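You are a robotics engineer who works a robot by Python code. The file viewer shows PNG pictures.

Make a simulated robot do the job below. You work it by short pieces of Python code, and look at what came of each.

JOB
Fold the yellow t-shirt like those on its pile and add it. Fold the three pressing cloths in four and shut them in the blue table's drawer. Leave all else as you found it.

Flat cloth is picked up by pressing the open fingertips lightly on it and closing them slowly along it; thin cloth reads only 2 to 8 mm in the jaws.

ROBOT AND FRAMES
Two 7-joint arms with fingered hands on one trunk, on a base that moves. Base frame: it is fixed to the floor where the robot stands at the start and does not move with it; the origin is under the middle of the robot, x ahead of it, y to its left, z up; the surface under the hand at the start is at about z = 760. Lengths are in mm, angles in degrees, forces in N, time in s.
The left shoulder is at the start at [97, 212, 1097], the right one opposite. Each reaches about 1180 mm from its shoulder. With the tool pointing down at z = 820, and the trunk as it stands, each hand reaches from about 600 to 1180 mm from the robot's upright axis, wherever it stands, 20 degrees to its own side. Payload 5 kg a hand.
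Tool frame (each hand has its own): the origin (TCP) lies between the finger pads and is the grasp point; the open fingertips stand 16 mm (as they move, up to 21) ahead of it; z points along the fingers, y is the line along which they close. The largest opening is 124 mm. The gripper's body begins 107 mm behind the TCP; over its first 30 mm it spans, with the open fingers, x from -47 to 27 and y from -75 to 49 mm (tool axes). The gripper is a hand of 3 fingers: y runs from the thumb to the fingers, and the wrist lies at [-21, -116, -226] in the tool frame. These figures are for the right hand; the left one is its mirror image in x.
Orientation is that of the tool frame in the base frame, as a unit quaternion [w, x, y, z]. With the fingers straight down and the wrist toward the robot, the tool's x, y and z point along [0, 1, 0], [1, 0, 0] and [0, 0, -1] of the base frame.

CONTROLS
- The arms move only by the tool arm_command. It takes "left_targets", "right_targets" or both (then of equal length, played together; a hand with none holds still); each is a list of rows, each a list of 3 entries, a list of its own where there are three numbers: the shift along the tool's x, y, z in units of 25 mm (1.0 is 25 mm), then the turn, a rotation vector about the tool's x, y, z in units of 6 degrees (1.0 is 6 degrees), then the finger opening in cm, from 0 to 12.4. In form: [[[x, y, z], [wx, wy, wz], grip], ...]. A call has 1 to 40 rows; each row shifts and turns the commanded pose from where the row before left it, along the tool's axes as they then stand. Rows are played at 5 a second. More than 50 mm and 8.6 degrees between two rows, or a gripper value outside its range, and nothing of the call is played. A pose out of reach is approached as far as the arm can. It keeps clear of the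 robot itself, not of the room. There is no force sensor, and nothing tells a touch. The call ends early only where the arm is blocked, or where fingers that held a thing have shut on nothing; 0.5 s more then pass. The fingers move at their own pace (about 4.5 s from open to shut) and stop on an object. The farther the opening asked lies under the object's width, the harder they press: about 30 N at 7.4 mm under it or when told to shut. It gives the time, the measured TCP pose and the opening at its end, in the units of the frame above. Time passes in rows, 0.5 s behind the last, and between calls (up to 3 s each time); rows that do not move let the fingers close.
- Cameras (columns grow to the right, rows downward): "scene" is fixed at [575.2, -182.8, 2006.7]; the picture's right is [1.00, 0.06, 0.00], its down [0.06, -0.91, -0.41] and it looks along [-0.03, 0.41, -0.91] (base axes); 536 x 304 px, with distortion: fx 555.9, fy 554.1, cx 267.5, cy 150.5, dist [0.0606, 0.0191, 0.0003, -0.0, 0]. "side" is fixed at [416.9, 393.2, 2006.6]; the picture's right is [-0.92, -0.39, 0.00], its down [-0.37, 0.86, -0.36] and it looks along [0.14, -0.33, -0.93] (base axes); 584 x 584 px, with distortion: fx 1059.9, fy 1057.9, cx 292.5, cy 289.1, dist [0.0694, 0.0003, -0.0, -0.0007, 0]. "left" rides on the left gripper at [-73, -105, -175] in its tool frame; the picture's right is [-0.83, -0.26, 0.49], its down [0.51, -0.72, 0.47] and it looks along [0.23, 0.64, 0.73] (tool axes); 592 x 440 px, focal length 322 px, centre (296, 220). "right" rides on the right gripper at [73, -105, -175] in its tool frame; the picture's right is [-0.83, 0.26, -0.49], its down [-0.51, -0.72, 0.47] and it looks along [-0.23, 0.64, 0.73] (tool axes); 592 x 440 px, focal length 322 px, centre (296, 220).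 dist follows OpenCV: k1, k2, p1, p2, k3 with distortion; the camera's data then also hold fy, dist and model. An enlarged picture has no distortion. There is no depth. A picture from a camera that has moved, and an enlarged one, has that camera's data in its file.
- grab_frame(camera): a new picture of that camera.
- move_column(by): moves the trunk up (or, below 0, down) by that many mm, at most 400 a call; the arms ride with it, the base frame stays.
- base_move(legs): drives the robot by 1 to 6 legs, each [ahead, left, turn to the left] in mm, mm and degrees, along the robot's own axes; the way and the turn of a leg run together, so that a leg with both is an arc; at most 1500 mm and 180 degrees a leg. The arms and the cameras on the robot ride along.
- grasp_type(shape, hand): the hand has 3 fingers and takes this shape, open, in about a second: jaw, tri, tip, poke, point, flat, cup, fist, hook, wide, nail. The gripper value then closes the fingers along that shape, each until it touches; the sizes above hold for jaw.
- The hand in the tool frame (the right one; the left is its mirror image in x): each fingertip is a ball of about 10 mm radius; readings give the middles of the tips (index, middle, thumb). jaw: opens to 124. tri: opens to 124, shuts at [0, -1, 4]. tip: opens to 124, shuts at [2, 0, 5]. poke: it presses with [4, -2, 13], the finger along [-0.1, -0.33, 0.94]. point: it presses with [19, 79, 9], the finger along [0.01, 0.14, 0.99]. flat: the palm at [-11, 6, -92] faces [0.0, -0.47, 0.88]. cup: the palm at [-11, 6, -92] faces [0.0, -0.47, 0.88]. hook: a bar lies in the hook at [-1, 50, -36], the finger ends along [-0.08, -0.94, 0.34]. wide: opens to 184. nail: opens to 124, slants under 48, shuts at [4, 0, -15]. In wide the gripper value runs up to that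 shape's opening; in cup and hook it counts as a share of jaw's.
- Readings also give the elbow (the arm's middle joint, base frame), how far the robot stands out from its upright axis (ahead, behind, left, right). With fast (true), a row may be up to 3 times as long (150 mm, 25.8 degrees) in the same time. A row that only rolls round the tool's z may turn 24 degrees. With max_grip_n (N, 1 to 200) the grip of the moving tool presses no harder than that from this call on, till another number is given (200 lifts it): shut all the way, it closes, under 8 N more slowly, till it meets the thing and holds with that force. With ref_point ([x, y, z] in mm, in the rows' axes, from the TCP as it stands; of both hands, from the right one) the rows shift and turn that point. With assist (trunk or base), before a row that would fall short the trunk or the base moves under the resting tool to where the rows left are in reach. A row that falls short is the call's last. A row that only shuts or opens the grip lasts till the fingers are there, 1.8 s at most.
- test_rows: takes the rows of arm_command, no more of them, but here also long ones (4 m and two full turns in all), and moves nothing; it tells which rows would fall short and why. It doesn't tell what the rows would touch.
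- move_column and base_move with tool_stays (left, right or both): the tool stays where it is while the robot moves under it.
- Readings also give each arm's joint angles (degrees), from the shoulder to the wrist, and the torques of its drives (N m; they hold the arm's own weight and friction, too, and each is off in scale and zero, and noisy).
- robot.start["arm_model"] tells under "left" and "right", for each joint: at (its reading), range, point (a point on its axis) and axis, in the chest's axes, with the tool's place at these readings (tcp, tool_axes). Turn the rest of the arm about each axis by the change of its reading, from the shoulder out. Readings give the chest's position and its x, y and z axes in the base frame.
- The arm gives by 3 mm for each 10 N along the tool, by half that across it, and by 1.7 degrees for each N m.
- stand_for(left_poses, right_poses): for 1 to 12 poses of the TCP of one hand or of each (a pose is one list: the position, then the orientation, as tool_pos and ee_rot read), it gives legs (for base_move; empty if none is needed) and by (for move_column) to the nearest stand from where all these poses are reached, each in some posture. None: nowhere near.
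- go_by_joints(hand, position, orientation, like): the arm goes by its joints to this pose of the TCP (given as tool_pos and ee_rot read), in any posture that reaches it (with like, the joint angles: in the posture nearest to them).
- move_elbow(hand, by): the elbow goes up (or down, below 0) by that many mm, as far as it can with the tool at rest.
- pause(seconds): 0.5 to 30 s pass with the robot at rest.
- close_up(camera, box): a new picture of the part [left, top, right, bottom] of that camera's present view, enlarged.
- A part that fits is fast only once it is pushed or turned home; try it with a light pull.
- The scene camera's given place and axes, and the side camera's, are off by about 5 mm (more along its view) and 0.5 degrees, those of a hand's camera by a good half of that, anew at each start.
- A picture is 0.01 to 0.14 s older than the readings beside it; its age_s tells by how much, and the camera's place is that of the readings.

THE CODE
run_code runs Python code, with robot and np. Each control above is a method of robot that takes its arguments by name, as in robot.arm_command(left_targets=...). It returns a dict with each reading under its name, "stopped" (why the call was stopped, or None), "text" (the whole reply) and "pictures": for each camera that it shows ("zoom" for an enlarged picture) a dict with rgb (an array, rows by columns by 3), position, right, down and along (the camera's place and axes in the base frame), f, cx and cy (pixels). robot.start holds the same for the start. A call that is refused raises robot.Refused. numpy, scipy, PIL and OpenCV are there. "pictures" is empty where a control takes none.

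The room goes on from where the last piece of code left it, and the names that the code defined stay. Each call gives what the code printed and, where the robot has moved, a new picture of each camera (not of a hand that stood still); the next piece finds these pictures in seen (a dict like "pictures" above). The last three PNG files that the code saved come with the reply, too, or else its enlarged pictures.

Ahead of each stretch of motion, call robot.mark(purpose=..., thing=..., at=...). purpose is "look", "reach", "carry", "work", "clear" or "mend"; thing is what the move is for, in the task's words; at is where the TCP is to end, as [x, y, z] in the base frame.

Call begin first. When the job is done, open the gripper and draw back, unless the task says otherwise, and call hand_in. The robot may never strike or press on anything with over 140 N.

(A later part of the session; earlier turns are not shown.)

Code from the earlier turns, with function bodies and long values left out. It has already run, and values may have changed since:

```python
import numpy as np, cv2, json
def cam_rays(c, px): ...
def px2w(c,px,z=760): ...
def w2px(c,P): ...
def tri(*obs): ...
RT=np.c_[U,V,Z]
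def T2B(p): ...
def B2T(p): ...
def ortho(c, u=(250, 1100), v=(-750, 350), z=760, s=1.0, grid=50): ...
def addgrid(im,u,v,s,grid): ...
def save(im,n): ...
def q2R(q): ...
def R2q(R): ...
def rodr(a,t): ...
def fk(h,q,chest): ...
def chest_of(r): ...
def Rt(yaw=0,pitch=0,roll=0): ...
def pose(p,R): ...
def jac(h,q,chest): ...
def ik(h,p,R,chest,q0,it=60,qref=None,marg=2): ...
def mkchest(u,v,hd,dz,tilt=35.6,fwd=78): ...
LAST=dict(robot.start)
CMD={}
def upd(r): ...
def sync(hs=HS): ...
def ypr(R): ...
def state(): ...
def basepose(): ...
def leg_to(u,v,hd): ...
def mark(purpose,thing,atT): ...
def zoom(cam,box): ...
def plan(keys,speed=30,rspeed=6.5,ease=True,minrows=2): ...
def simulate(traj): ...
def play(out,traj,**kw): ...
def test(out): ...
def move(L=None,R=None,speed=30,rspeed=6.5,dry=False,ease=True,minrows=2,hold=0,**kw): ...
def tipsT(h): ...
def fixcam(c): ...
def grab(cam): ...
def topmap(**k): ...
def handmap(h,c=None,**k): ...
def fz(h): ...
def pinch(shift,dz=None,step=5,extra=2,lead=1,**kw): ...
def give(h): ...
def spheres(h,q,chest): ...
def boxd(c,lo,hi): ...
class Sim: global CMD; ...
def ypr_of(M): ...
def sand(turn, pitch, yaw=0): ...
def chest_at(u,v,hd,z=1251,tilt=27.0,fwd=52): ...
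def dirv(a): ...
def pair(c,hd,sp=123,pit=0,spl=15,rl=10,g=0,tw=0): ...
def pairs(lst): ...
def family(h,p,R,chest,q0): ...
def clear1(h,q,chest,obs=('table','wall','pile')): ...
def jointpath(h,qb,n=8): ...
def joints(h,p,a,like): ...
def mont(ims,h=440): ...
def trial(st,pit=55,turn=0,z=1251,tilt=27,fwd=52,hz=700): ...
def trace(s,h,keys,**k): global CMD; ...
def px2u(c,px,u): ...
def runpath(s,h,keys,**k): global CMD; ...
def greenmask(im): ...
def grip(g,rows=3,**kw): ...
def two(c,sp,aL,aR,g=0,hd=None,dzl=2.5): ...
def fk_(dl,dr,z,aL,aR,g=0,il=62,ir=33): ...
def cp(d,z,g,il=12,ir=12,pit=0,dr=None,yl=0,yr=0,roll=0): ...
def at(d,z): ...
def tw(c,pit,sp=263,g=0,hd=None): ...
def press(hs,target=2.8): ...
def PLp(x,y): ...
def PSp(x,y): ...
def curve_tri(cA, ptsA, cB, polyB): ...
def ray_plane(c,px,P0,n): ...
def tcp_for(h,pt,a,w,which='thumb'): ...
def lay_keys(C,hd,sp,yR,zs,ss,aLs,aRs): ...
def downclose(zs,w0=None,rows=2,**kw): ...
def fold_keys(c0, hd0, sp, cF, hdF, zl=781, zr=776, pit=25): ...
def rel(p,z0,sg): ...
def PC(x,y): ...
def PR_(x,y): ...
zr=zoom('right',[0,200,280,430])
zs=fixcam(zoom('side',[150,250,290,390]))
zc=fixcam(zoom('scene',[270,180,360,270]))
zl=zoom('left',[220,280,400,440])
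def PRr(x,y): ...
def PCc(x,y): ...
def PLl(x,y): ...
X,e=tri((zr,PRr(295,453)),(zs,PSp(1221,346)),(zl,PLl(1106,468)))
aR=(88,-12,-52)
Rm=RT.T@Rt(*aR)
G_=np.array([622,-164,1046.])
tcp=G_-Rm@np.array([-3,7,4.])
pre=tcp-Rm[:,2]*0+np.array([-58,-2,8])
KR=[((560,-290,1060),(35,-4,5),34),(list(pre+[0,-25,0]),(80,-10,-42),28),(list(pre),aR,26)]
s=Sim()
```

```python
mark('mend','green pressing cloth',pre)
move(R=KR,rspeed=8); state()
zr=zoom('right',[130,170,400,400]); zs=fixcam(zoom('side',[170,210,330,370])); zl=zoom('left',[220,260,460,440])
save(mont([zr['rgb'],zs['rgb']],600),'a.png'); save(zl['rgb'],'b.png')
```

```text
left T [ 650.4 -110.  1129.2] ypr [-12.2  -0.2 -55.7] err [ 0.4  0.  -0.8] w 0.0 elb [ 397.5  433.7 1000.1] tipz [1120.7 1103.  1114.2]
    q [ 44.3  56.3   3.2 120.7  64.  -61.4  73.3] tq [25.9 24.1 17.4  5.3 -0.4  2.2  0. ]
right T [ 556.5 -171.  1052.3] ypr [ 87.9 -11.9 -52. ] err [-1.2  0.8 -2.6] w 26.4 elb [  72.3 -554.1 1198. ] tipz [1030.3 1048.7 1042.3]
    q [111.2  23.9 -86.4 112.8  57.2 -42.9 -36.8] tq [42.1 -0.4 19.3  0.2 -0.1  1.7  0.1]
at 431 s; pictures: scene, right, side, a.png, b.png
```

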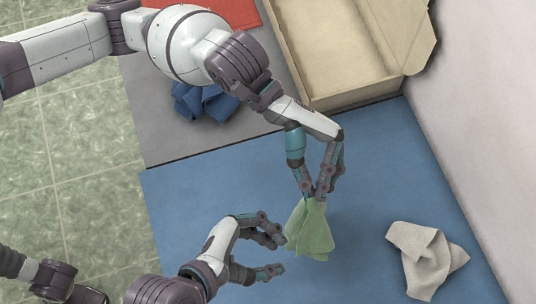

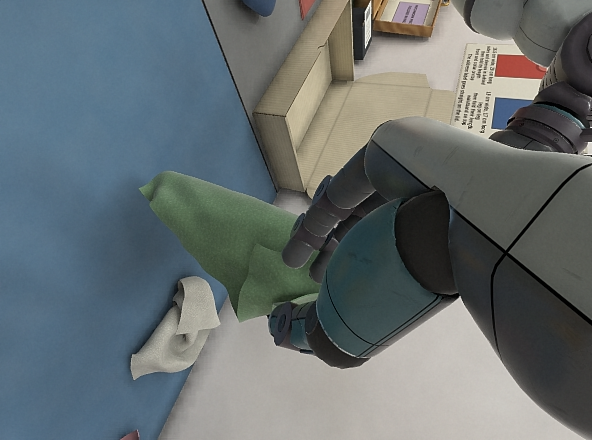

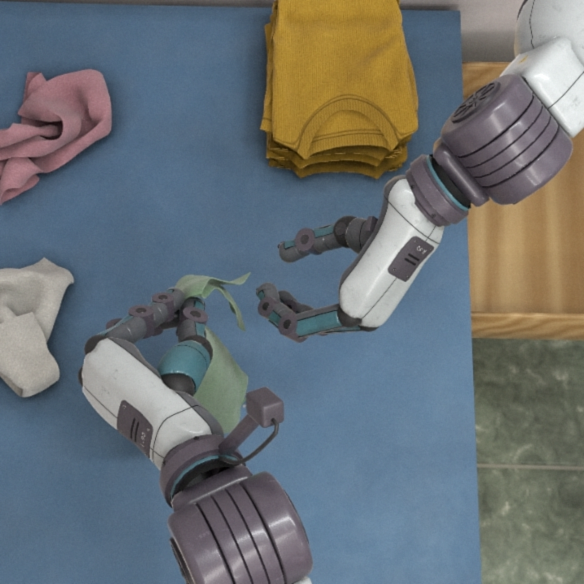

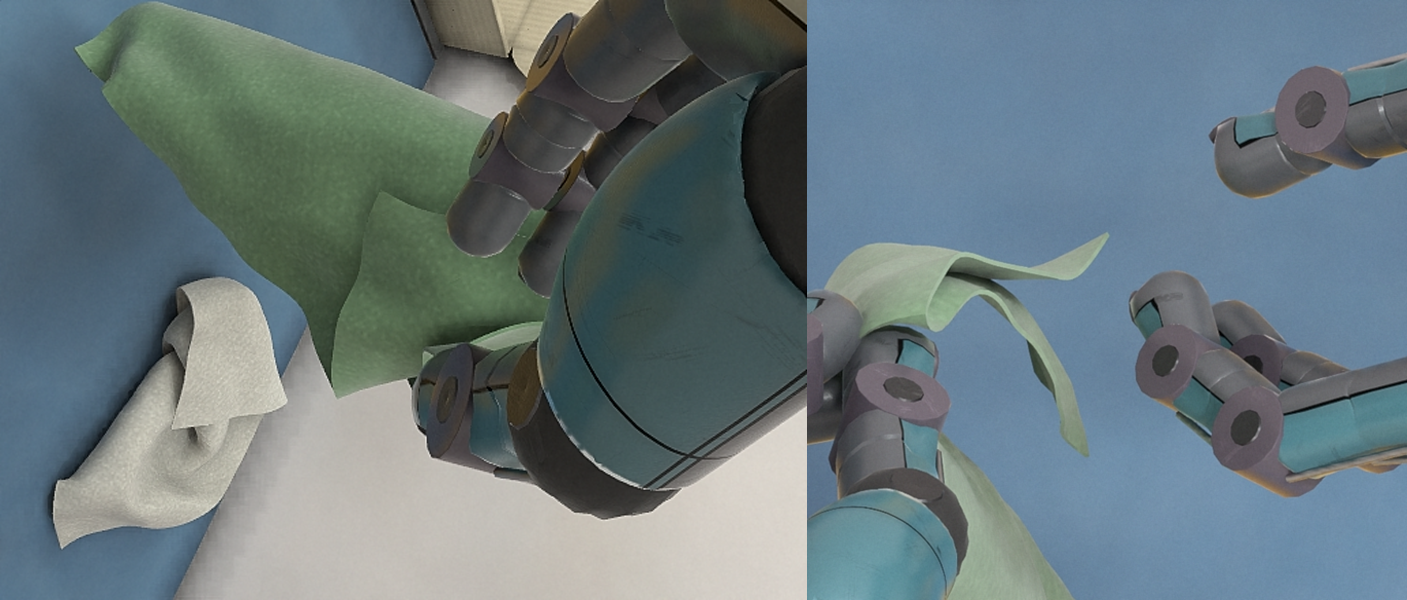

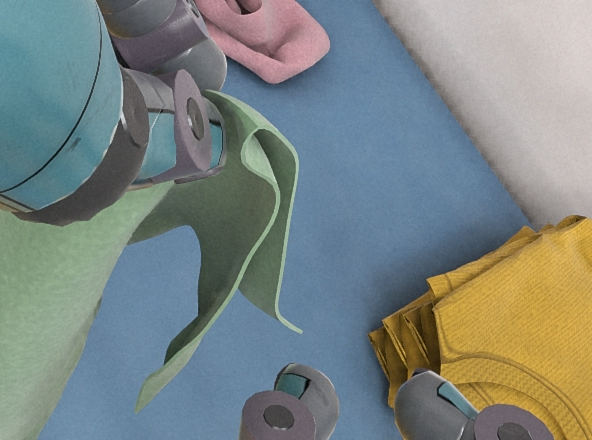

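```python
tcp=np.array([620,-171,1050.])
mark('mend','green pressing cloth',tcp)
move(R=[(list(tcp),aR,26)],speed=13)
zs=fixcam(zoom('side',[160,220,300,360])); a_=zs['rgb']
move(R=[(list(tcp+[0,5,0]),aR,0)],hold=4,max_grip_n=20); state(); print(LAST['right_fingertips'])
zs=fixcam(zoom('side',[160,220,300,360])); zl=zoom('left',[220,260,460,440]); zc=fixcam(zoom('scene',[270,200,360,290]))
save(mont([a_,zs['rgb']],600),'a.png'); save(mont([zl['rgb'],zc['rgb']],500),'b.png')
```

```text
left T [ 650.4 -110.2 1128.9] ypr [-12.2  -0.2 -55.6] err [ 0.4 -0.2 -1.1] w 0.0 elb [ 397.5  433.7 1000.1] tipz [1120.3 1102.7 1113.9]
    q [ 44.2  56.3   3.2 120.7  63.9 -61.4  73.3] tq [26.7 24.  17.9  5.7 -0.4  2.2  0.2]
right T [ 619.  -165.3 1046.7] ypr [ 87.8 -11.9 -51.9] err [-1.   0.7 -3.3] w 0.0 elb [ 111.5 -525.6 1198. ] tipz [1025.4 1045.8 1036. ]
    q [111.4  18.1 -86.9 102.7  60.9 -40.4 -42. ] tq [45.3 -1.  18.2  0.3 -0.1  1.5  0.2]
[[8.5, 6.6, 6.2], [-16.4, 3.9, 5.5], [-1.0, -10.8, 4.7]]
at 436 s; pictures: scene, right, side, a.png, b.png
```

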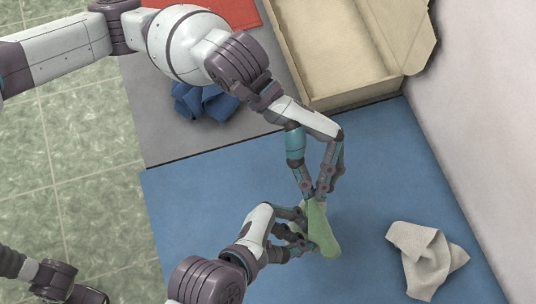

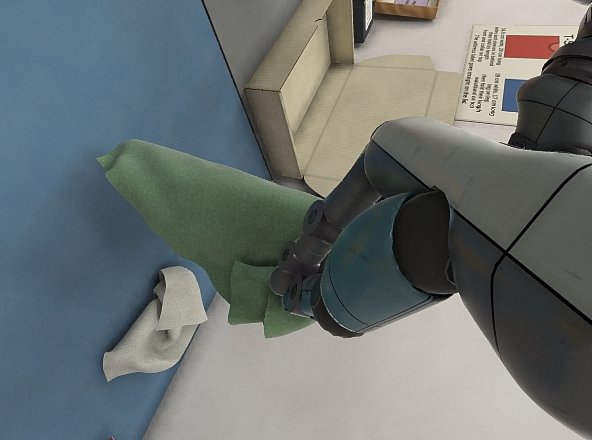

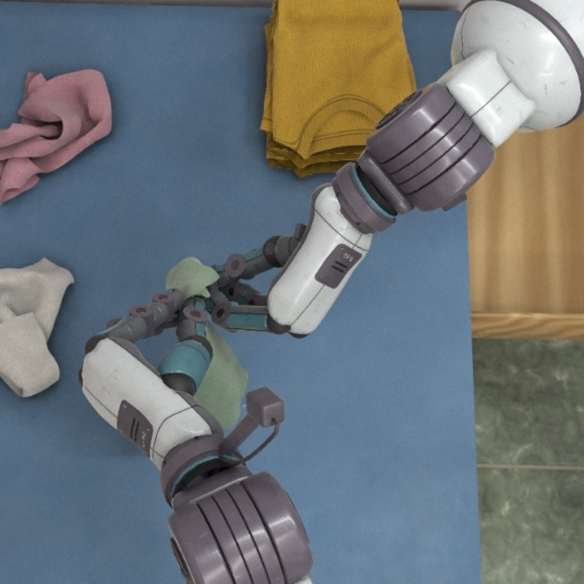

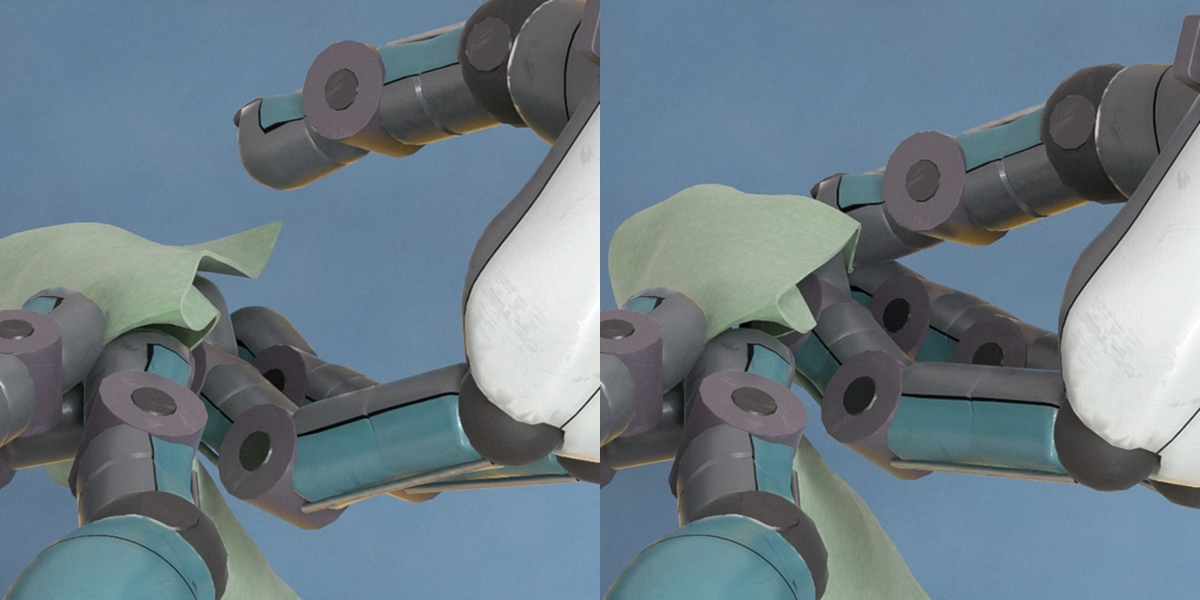

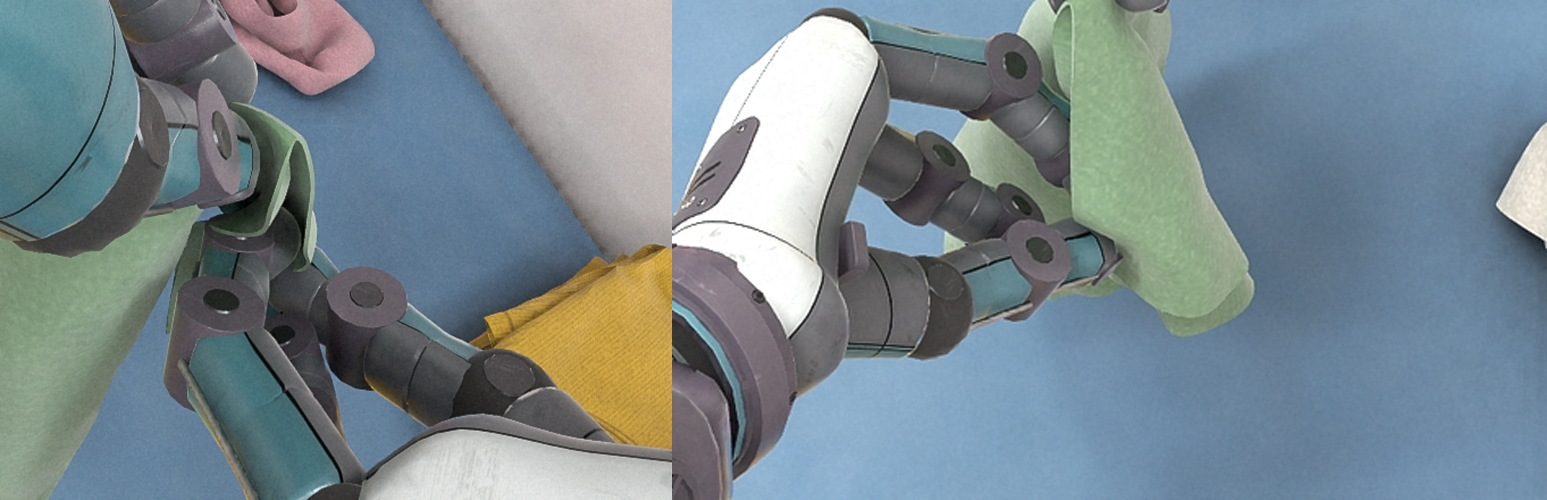

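```python
p=B2T(CMD['right'][0])
move(R=[(list(p),aR,16)],hold=2)
move(R=[(list(p+[15,-2,-2]),aR,16)],speed=10)
move(R=[(list(p+[15,-2,-2]),aR,0)],hold=3,max_grip_n=20); state(); print(LAST['right_fingertips'])
zs=fixcam(zoom('side',[160,220,300,360])); zr=zoom('right',[200,220,400,380]); zc=fixcam(zoom('scene',[275,205,355,285]))
save(mont([zr['rgb'],zs['rgb']],560),'a.png'); save(mont([zc['rgb']],500),'b.png')
```

```text
left T [ 650.4 -110.2 1129.1] ypr [-12.2  -0.2 -55.7] err [ 0.4 -0.2 -0.9] w 0.0 elb [ 397.5  433.7 1000.1] tipz [1120.6 1102.9 1114.1]
    q [ 44.3  56.3   3.2 120.7  64.  -61.4  73.3] tq [25.7 24.2 17.   5.5 -0.3  2.1  0. ]
right T [ 633.6 -166.9 1044.9] ypr [ 87.8 -11.9 -51.9] err [-1.4  1.1 -3.1] w 0.0 elb [ 118.6 -518.7 1198.1] tipz [1025.1 1044.4 1034.4]
    q [111.5  16.9 -87.  100.2  62.2 -39.7 -43.8] tq [45.5 -1.5 18.9  0.8 -0.1  1.6  0.1]
[[8.1, 3.9, 4.9], [-16.2, 3.1, 4.7], [-1.3, -7.7, 4.1]]
at 444 s; pictures: scene, right, side, a.png, b.png
```

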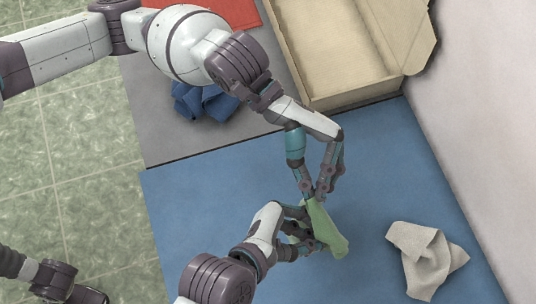

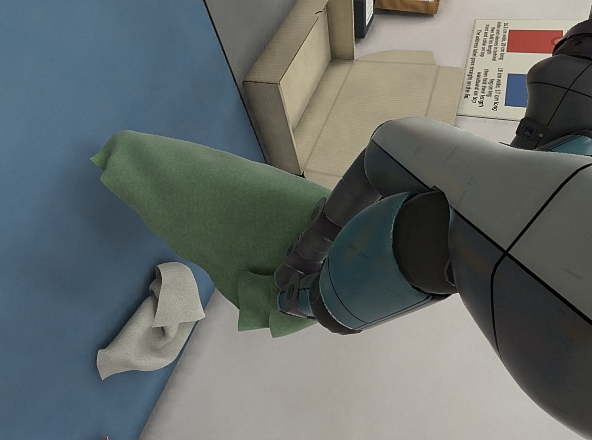

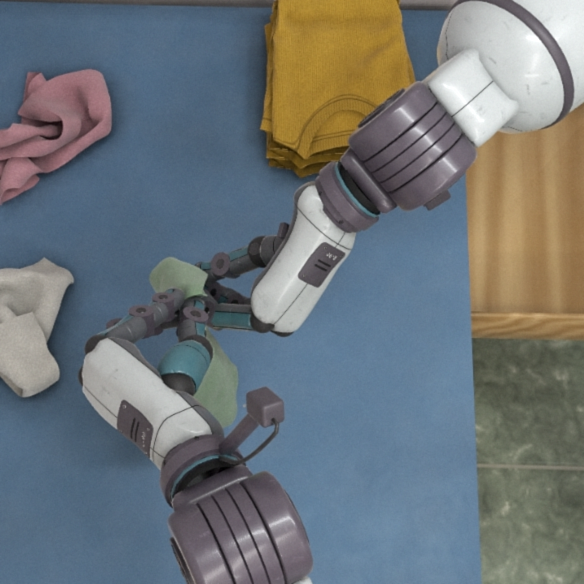

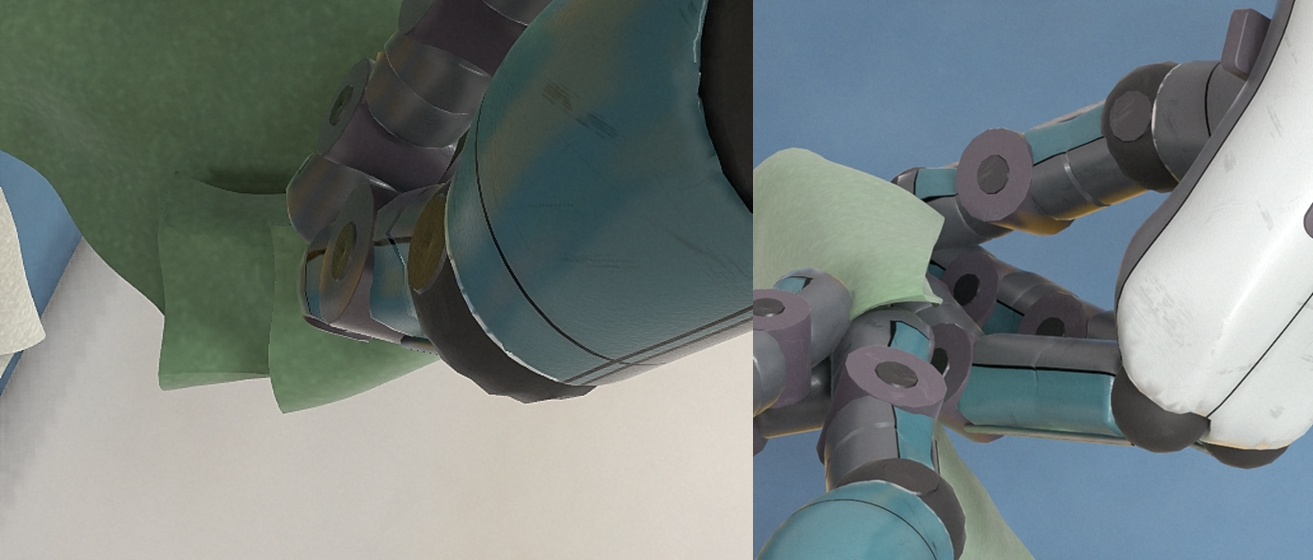

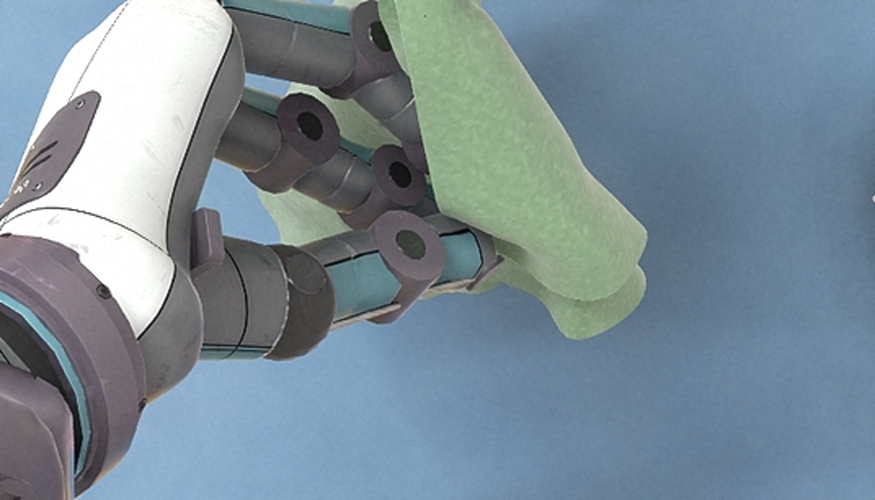

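```python
p=B2T(CMD['right'][0])
move(R=[(list(p+[-55,-12,22]),(88,-8,-48),0)],speed=14); state(); print(LAST['right_fingertips'])
zs=fixcam(zoom('side',[170,200,330,360])); zr=zoom('right',[200,220,400,380]); zc=fixcam(zoom('scene',[255,195,345,285])); zl=zoom('left',[220,260,460,440])
save(mont([zr['rgb'],zs['rgb']],560),'a.png'); save(mont([zc['rgb'],zl['rgb']],500),'b.png')
```

```text
left T [ 649.3 -111.3 1127.8] ypr [-12.4  -0.2 -55.6] err [-0.7 -1.3 -2.2] w 0.0 elb [397.6 433.8 998.9] tipz [1119.3 1102.3 1112.8]
    q [ 44.3  56.2   3.1 120.8  63.8 -61.4  73.4] tq [26.9 25.3 20.4  4.1 -0.9  2.3  0.2]
right T [ 579.7 -177.9 1067.3] ypr [ 88.2  -8.2 -48. ] err [-0.3  2.1 -2.7] w 0.0 elb [  81.8 -549.1 1220.1] tipz [1047.7 1065.1 1055.8]
    q [114.   22.6 -86.2 106.2  73.7 -40.6 -48.8] tq [43.8  2.3 16.2 -1.   0.2  0.4  0.3]
[[7.9, 4.7, 4.9], [-15.7, 3.3, 5.4], [-0.6, -7.2, 4.0]]
at 447 s; pictures: scene, right, side, a.png, b.png
```

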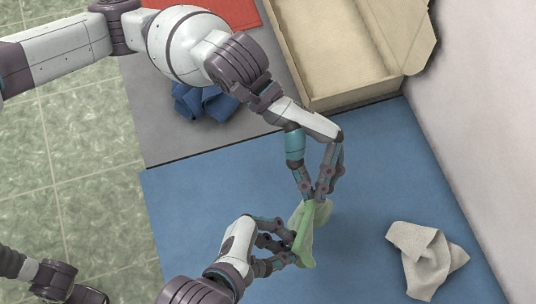

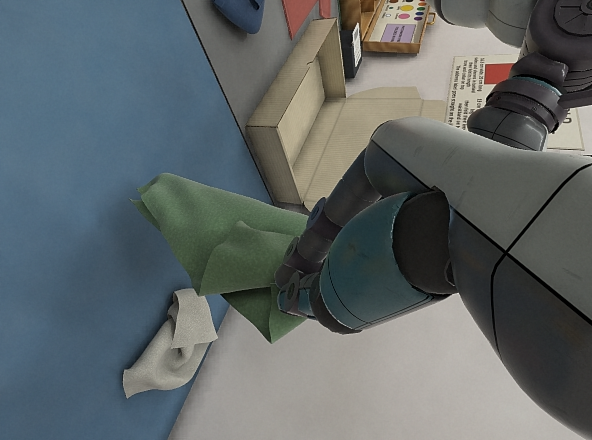

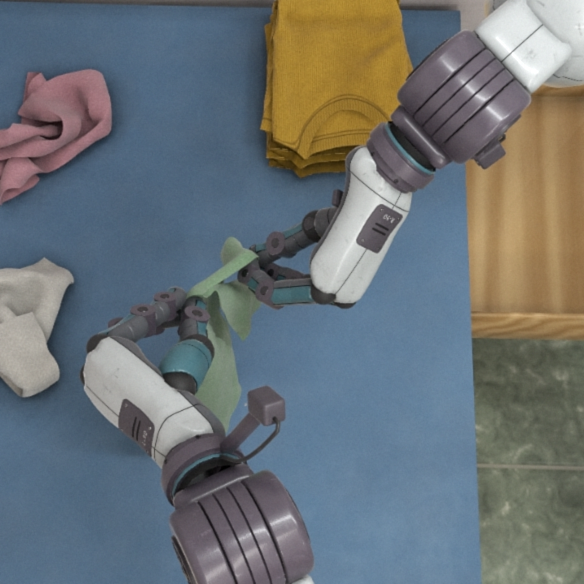

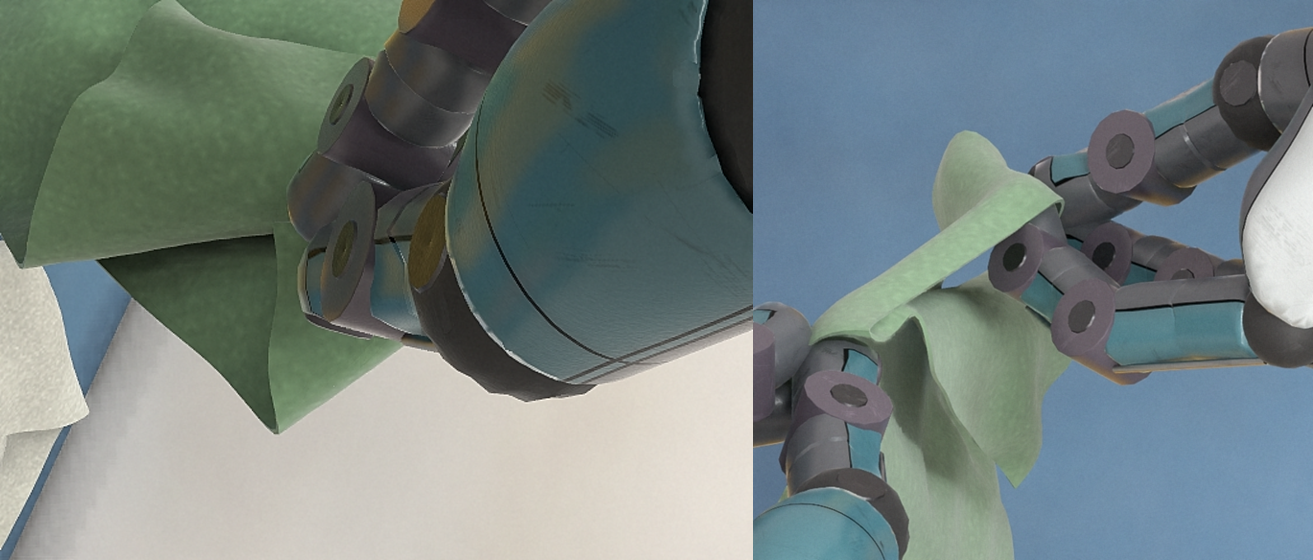

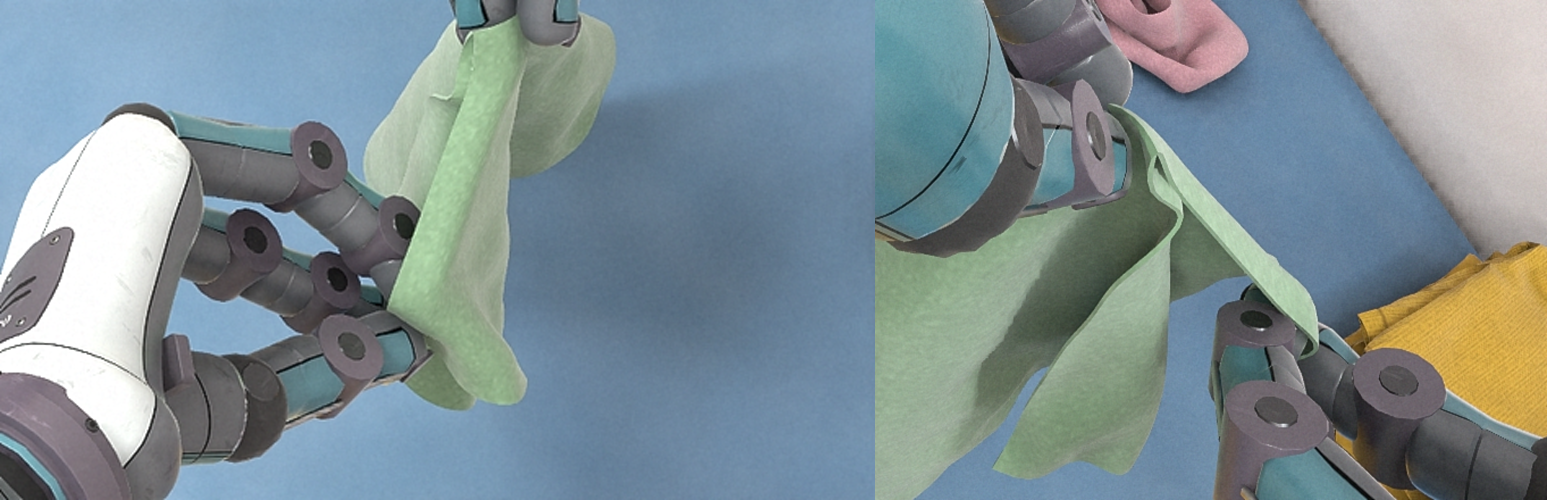

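```python
mark('mend','green pressing cloth',(610,-230,1255))
grip({'left':32},rows=1)
KL=[((668,-70,1140),(-16,0,-56),40),((700,-50,1115),(-22,0,-58),42),((705,-60,1080),(-28,0,-60),42)]
KR=[((580,-190,1085),(88,-6,-42),0),((595,-215,1175),(86,-2,-15),0),((610,-230,1255),(82,2,8),0)]
s=Sim(); s.move(L=KL,R=KR)
move(L=KL,R=KR,hold=3); state()
```

```text
11 rows | 
     left err 0.2 lim (np.float64(25.0), 4) q [ 43.  54.   7. 102.  92. -61.  37.] elb [389. 426. 981.]
     right err 0.0 lim (np.float64(16.0), 6) q [129.  -4. -79.  40. 130. -99. -63.] elb [ 219. -381. 1349.]
left T [ 705.9  -60.7 1079. ] ypr [-27.9  -0.1 -59.7] err [ 0.9 -0.7 -1. ] w 41.7 elb [385.9 424.2 984.1] tipz [1074.3 1052.5 1066.6]
    q [ 42.1  52.9   7.1 101.4  91.6 -61.4  36.3] tq [26.8 27.1 16.2  7.5  0.7  1.8  0.1]
right T [ 609.4 -229.5 1251.6] ypr [81.9  2.1  7.8] err [-0.6  0.5 -3.4] w 0.0 elb [ 216.6 -386.4 1349.9] tipz [1238.  1234.2 1237. ]
    q [127.9  -2.9 -78.9  41.5 129.7 -97.5 -62.5] tq [53.5  2.5 12.3 -1.4  1.2  0.4  0.2]
at 452 s; pictures: scene, right, left, side
```

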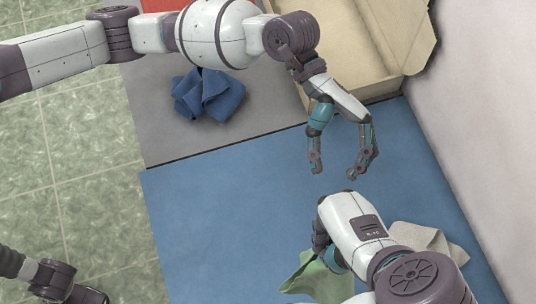

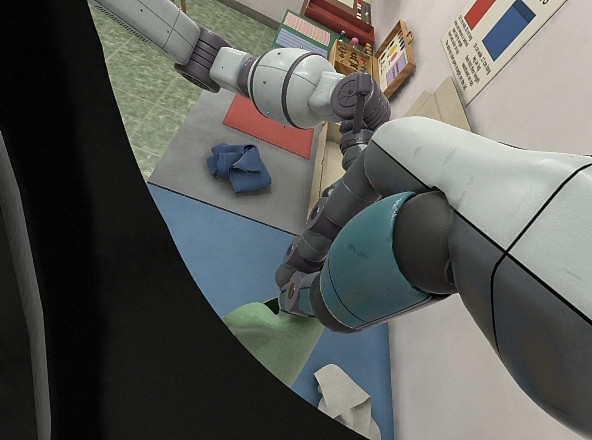

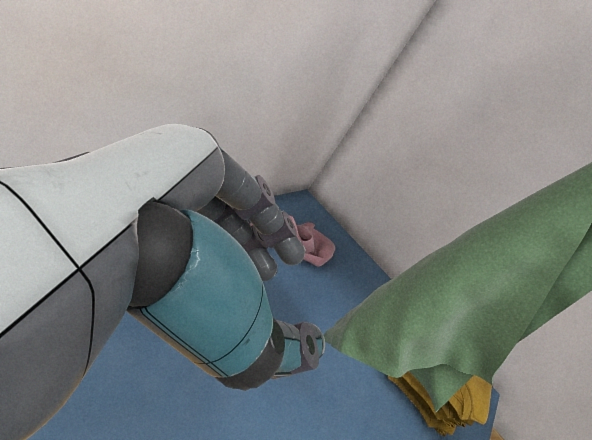

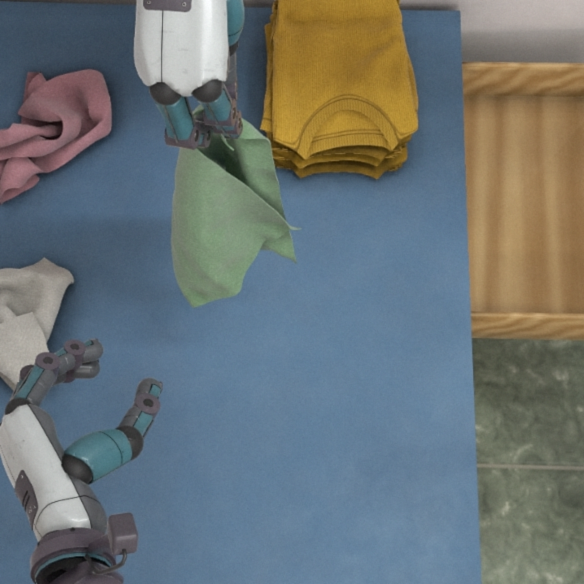

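```python
zl=zoom('left',[310,220,592,440]); zs=fixcam(zoom('side',[140,110,350,320])); zc=fixcam(zoom('scene',[265,225,385,304]))
save(mont([zl['rgb'],zs['rgb']],600),'a.png'); save(mont([zc['rgb']],500),'b.png')
```

```text
at 456 s; pictures: a.png, b.png
```

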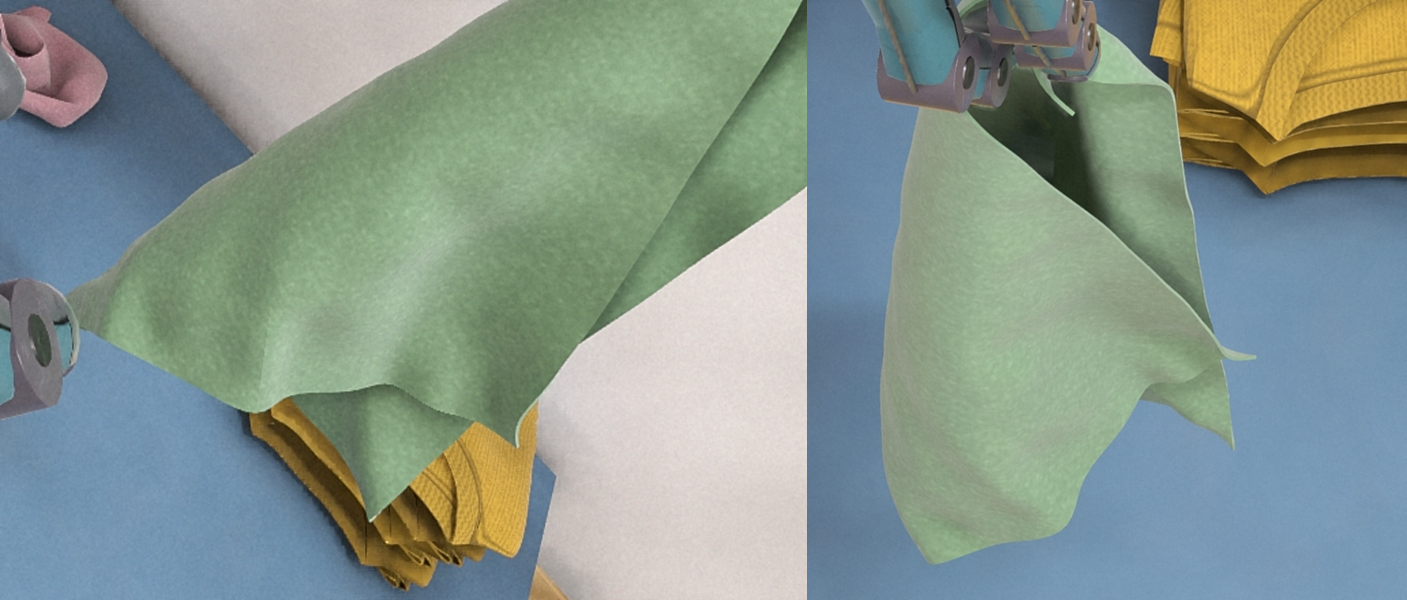

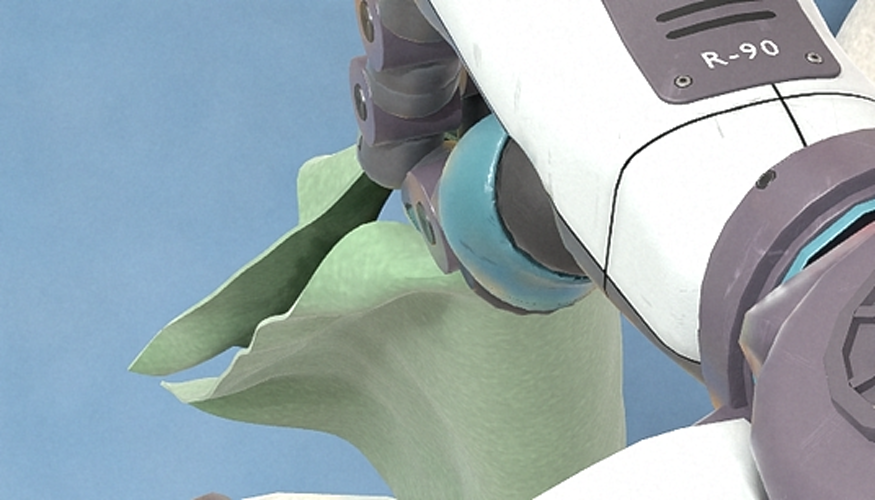

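```python
for n_,o in [('B',[(zl,PLp(517,447)),(zs,PSp(1256,357)),(zc,PCc(129,371))]),('D',[(zl,PLp(371,521)),(zs,PSp(1234,449)),(zc,PCc(162,383))])]:
    X,e=tri(*o); print(n_,B2T(X),e)
for o in curve_tri(zl,[PLp(480,422),PLp(440,410),PLp(390,385),PLp(255,412)],zs,[PSp(*p) for p in [(1222,358),(1190,380),(1150,385),(1110,440),(1080,490),(1062,530)]]): print('bot',o)
KR=[((660,-235,1275),(-25,8,25),0)]; KL=[((680,-70,1085),(10,0,-60),40)]
s=Sim(); s.move(L=KL,R=KR,rspeed=7.5); s.move(L=[((695,-195,1055),(10,0,-64),30)])
```

```text
B [ 545.3 -210.6 1043.2] [1.5, 1.7, 2.1]
D [ 552.9 -202.9  980.1] [4.1, 0.6, 3.7]
bot (array([ 557.1, -214.8, 1035.9]), [0.4, 0.4])
bot (array([ 567.4, -209.7, 1030.1]), [0.0, 0.0])
bot (array([ 581.9, -210.7, 1020.8]), [0.0, 0.0])
bot (array([ 592.6, -236.2,  939.1]), [0.0, 0.0])
 16 rows | 
     left err 0.2 lim (np.float64(17.0), 4) q [ 33.  46.  10. 127.  36. -65.  91.] elb [334. 420. 927.]
     right err 0.0 lim (np.float64(16.0), 1) q [ 154.   12. -115.   88.   91.  -38.   83.] elb [  79. -440. 1523.]
 6 rows | l-table:54(elbow,5), l-bluecloth:38(elbow,5)
     left err 0.2 lim (np.float64(18.0), 4) q [ 45.  35.  -5. 119.  22. -62.  94.] elb [355. 307. 886.]
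at 456 s; pictures: none, as the robot has not moved
```

```python
for aRt in [(-15,25,35),(-20,15,45),(-10,30,20)]:
    s=Sim(); s.move(L=KL,R=[((660,-235,1270),aRt,0)],rspeed=7.5,name=str(aRt))
```

```text
(-15, 25, 35) 16 rows | 
     left err 0.2 lim (np.float64(17.0), 4) q [ 33.  46.  10. 127.  36. -65.  91.] elb [334. 420. 927.]
     right err 0.3 lim (np.float64(19.0), 6) q [ 145.   20. -110.   98.   50.  -32.  114.] elb [  60. -503. 1460.]
(-20, 15, 45) 17 rows | 
     left err 0.2 lim (np.float64(17.0), 4) q [ 33.  46.  10. 127.  36. -65.  91.] elb [334. 419. 927.]
     right err 0.2 lim (np.float64(15.0), 1) q [ 152.   17. -120.   95.   63.  -18.  119.] elb [  54. -476. 1506.]
(-10, 30, 20) 15 rows | 
     left err 0.2 lim (np.float64(17.0), 4) q [ 33.  46.  10. 127.  36. -64.  91.] elb [334. 420. 928.]
     right err 0.2 lim (np.float64(19.0), 6) q [ 143.   19. -106.   99.   47.  -39.  100.] elb [  69. -502. 1450.]
at 456 s; pictures: none, as the robot has not moved
```

```python
KR=[((660,-235,1270),(-14,28,22),0)]; KL=[((690,-70,1085),(0,0,-60),40)]
mark('mend','green pressing cloth',KL[-1][0])
move(L=KL,R=KR,rspeed=7,hold=3); state()
```

```text
left T [ 690.3  -70.7 1084.3] ypr [  0.2  -0.2 -60.1] err [ 0.3 -0.7 -0.7] w 40.5 elb [344.4 437.8 951.9] tipz [1080.  1057.6 1072.4]
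    q [ 32.9  50.   10.9 121.   50.8 -57.3  79.5] tq [22.4 24.7 16.1  6.8 -0.3  2.1  0. ]
right T [ 658.9 -235.1 1267.1] ypr [-14.2  27.9  22.1] err [-1.1 -0.1 -2.9] w 0.0 elb [  70.4 -490.9 1466. ] tipz [1258.5 1248.6 1251.1]
    q [ 145.6   17.6 -108.1   98.7   48.8  -40.6  104.9] tq [44.7  3.2 16.5 -8.4 -0.9  0.8  0.1]
at 461 s; pictures: scene, right, left, side
```

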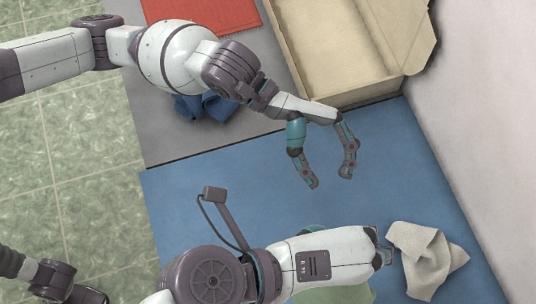

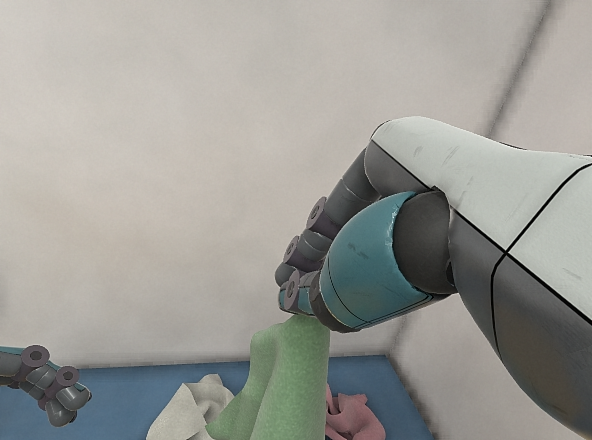

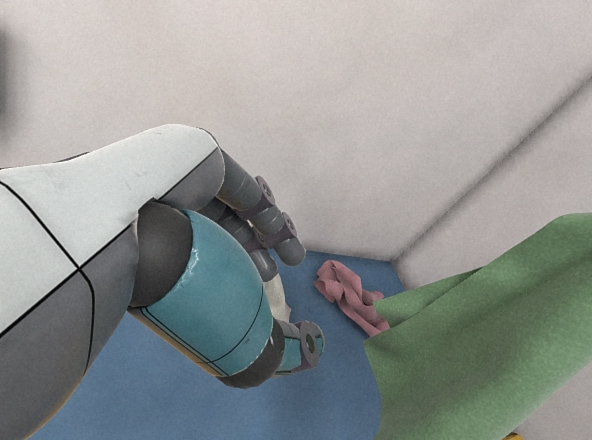

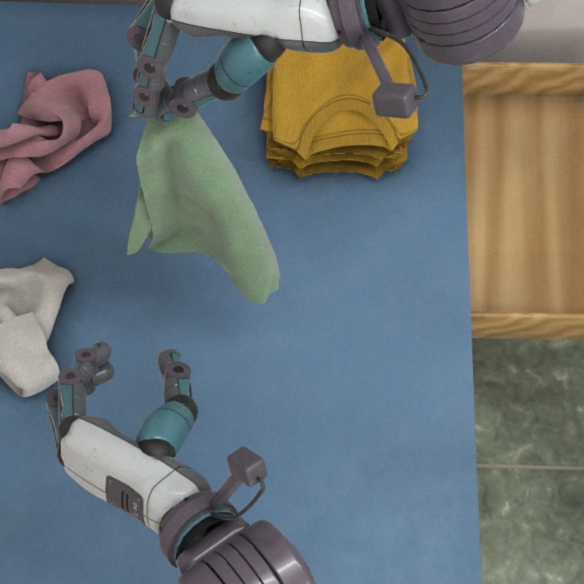

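```python
zl=zoom('left',[260,220,540,430]); zs=fixcam(zoom('side',[70,130,290,350])); zc=fixcam(zoom('scene',[285,190,415,304]))
save(mont([zl['rgb'],zs['rgb']],600),'a.png'); save(mont([zc['rgb']],500),'b.png')
```

```text
at 464 s; pictures: a.png, b.png
```

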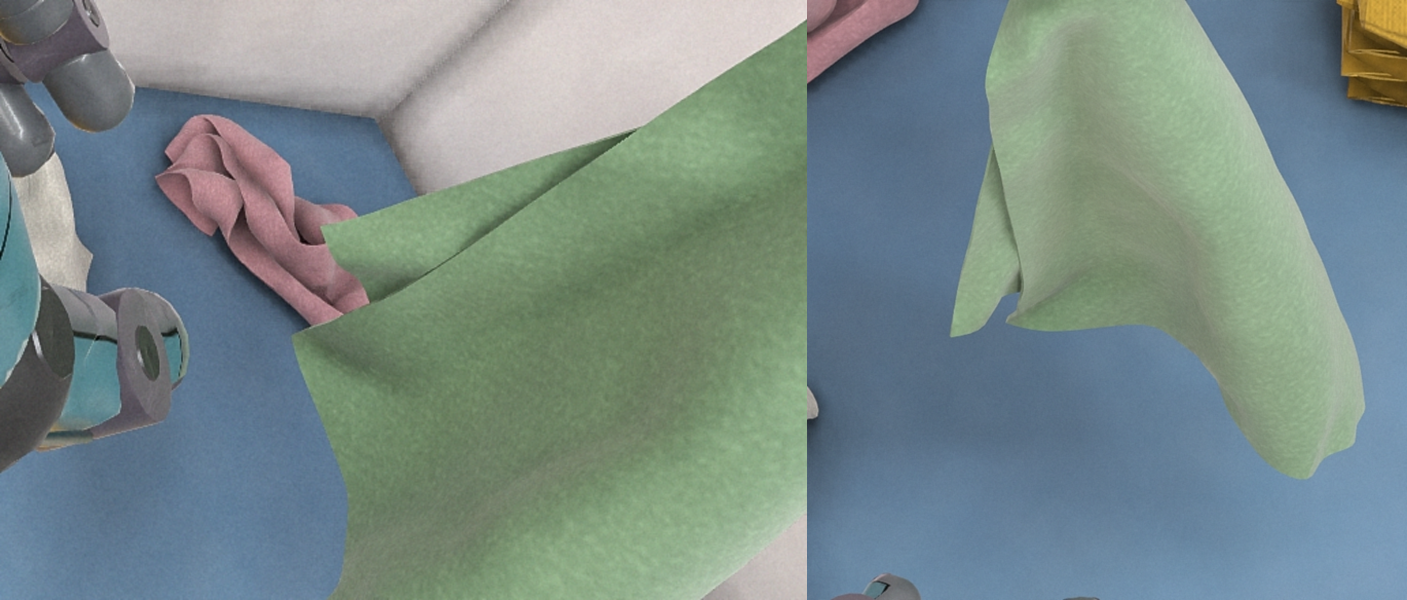

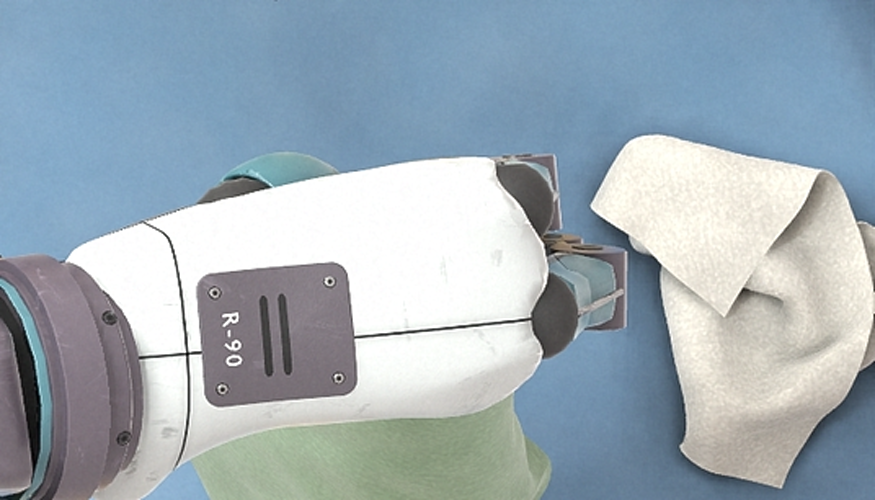

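```python
for n_,o in [('B',[(zl,PLp(321,226)),(zs,PSp(950,336))]),('D',[(zl,PLp(293,337)),(zs,PSp(1007,321))]),('Bx',[(zl,PLp(321,226)),(zs,PSp(1007,321))])]:
    X,e=tri(*o); print(n_,B2T(X),e)
for o in curve_tri(zl,[PLp(330,250),PLp(342,270),PLp(362,283)],zs,[PSp(*p) for p in [(950,336),(980,328),(1002,296),(1020,292)]]): print('B bot',o)
for o in curve_tri(zl,[PLp(380,210),PLp(440,190),PLp(520,163),PLp(600,140)],zs,[PSp(*p) for p in [(950,336),(958,280),(972,215),(993,145)]]): print('B up',o)
for o in curve_tri(zl,[PLp(340,318),PLp(400,292),PLp(470,245),PLp(560,182)],zs,[PSp(*p) for p in [(1007,321),(1022,295),(1015,250),(1000,190),(990,120),(987,75)]]): print('D up',o)
for o in curve_tri(zl,[PLp(310,390),PLp(340,470),PLp(347,530)],zs,[PSp(*p) for p in [(1007,321),(1050,331),(1150,326),(1200,360),(1250,440)]]): print('D bot',o)
```

```text
B [ 715.5 -191.7 1038.3] [2.9, 2.9]
D [ 705.8 -225.3  973.8] [2.8, 2.8]
Bx [ 702.8 -189.6 1045.3] [7.4, 7.4]
B bot (array([ 706.8, -198.4, 1033.3]), [0.0, 0.0])
B bot (array([ 704. , -209.6, 1025. ]), [0.1, 0.1])
B bot (array([ 696.8, -212.1, 1028.7]), [0.0, 0.0])
B up (array([ 714.3, -214.5, 1048.1]), [0.1, 0.1])
B up (array([ 708.8, -220.7, 1069.5]), [0.1, 0.1])
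B up (array([ 700.8, -224.1, 1097.6]), [0.0, 0.0])
B up (array([ 693.2, -226.4, 1121.9]), [0.7, 0.7])
D up (array([ 703.4, -239.7,  988.8]), [0.0, 0.0])
D up (array([ 716.2, -287.6,  984.6]), [0.0, 0.0])
D up (array([ 711.2, -279.5, 1031.9]), [0.0, 0.0])
D up (array([ 702.9, -261.4, 1087. ]), [0.0, 0.0])
D bot (array([ 680.1, -218.8,  979.1]), [0.2, 0.2])
D bot (array([ 653.8, -223.7,  973.2]), [0.3, 0.3])
D bot (array([ 633.1, -207.3,  981.8]), [0.0, 0.0])
at 464 s; pictures: none, as the robot has not moved
```

```python
aL=(-28,-4,-66)
K=[((722,-140,1070),(-18,-2,-63),34),((718,-183,1057),aL,30),((703,-213,1050),aL,28)]
mark('mend','green pressing cloth',K[-1][0])
move(L=K,speed=[24,16,12]); state()
zl=zoom('left',[200,200,470,400]); zs=fixcam(zoom('side',[60,170,220,330]))
save(mont([zl['rgb'],zs['rgb']],600),'a.png')
```

```text
left T [ 703.2 -213.3 1049.1] ypr [-28.3  -3.8 -66. ] err [ 0.2 -0.3 -0.9] w 30.0 elb [422.9 310.8 954.2] tipz [1044.6 1022.  1037.7]
    q [ 56.1  42.   -9.   93.3  87.  -57.3  37.8] tq [35.8 19.  15.4  8.8  0.8  1.7 -0.1]
right T [ 658.9 -234.9 1267.1] ypr [-14.2  27.9  22.1] err [-1.1  0.1 -2.9] w 0.0 elb [  70.4 -490.9 1466. ] tipz [1258.5 1248.6 1251.1]
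    q [ 145.6   17.6 -108.1   98.7   48.8  -40.6  104.8] tq [45.1  3.3 17.1 -8.5 -0.9  0.7  0.2]
at 466 s; pictures: scene, left, side, a.png
```

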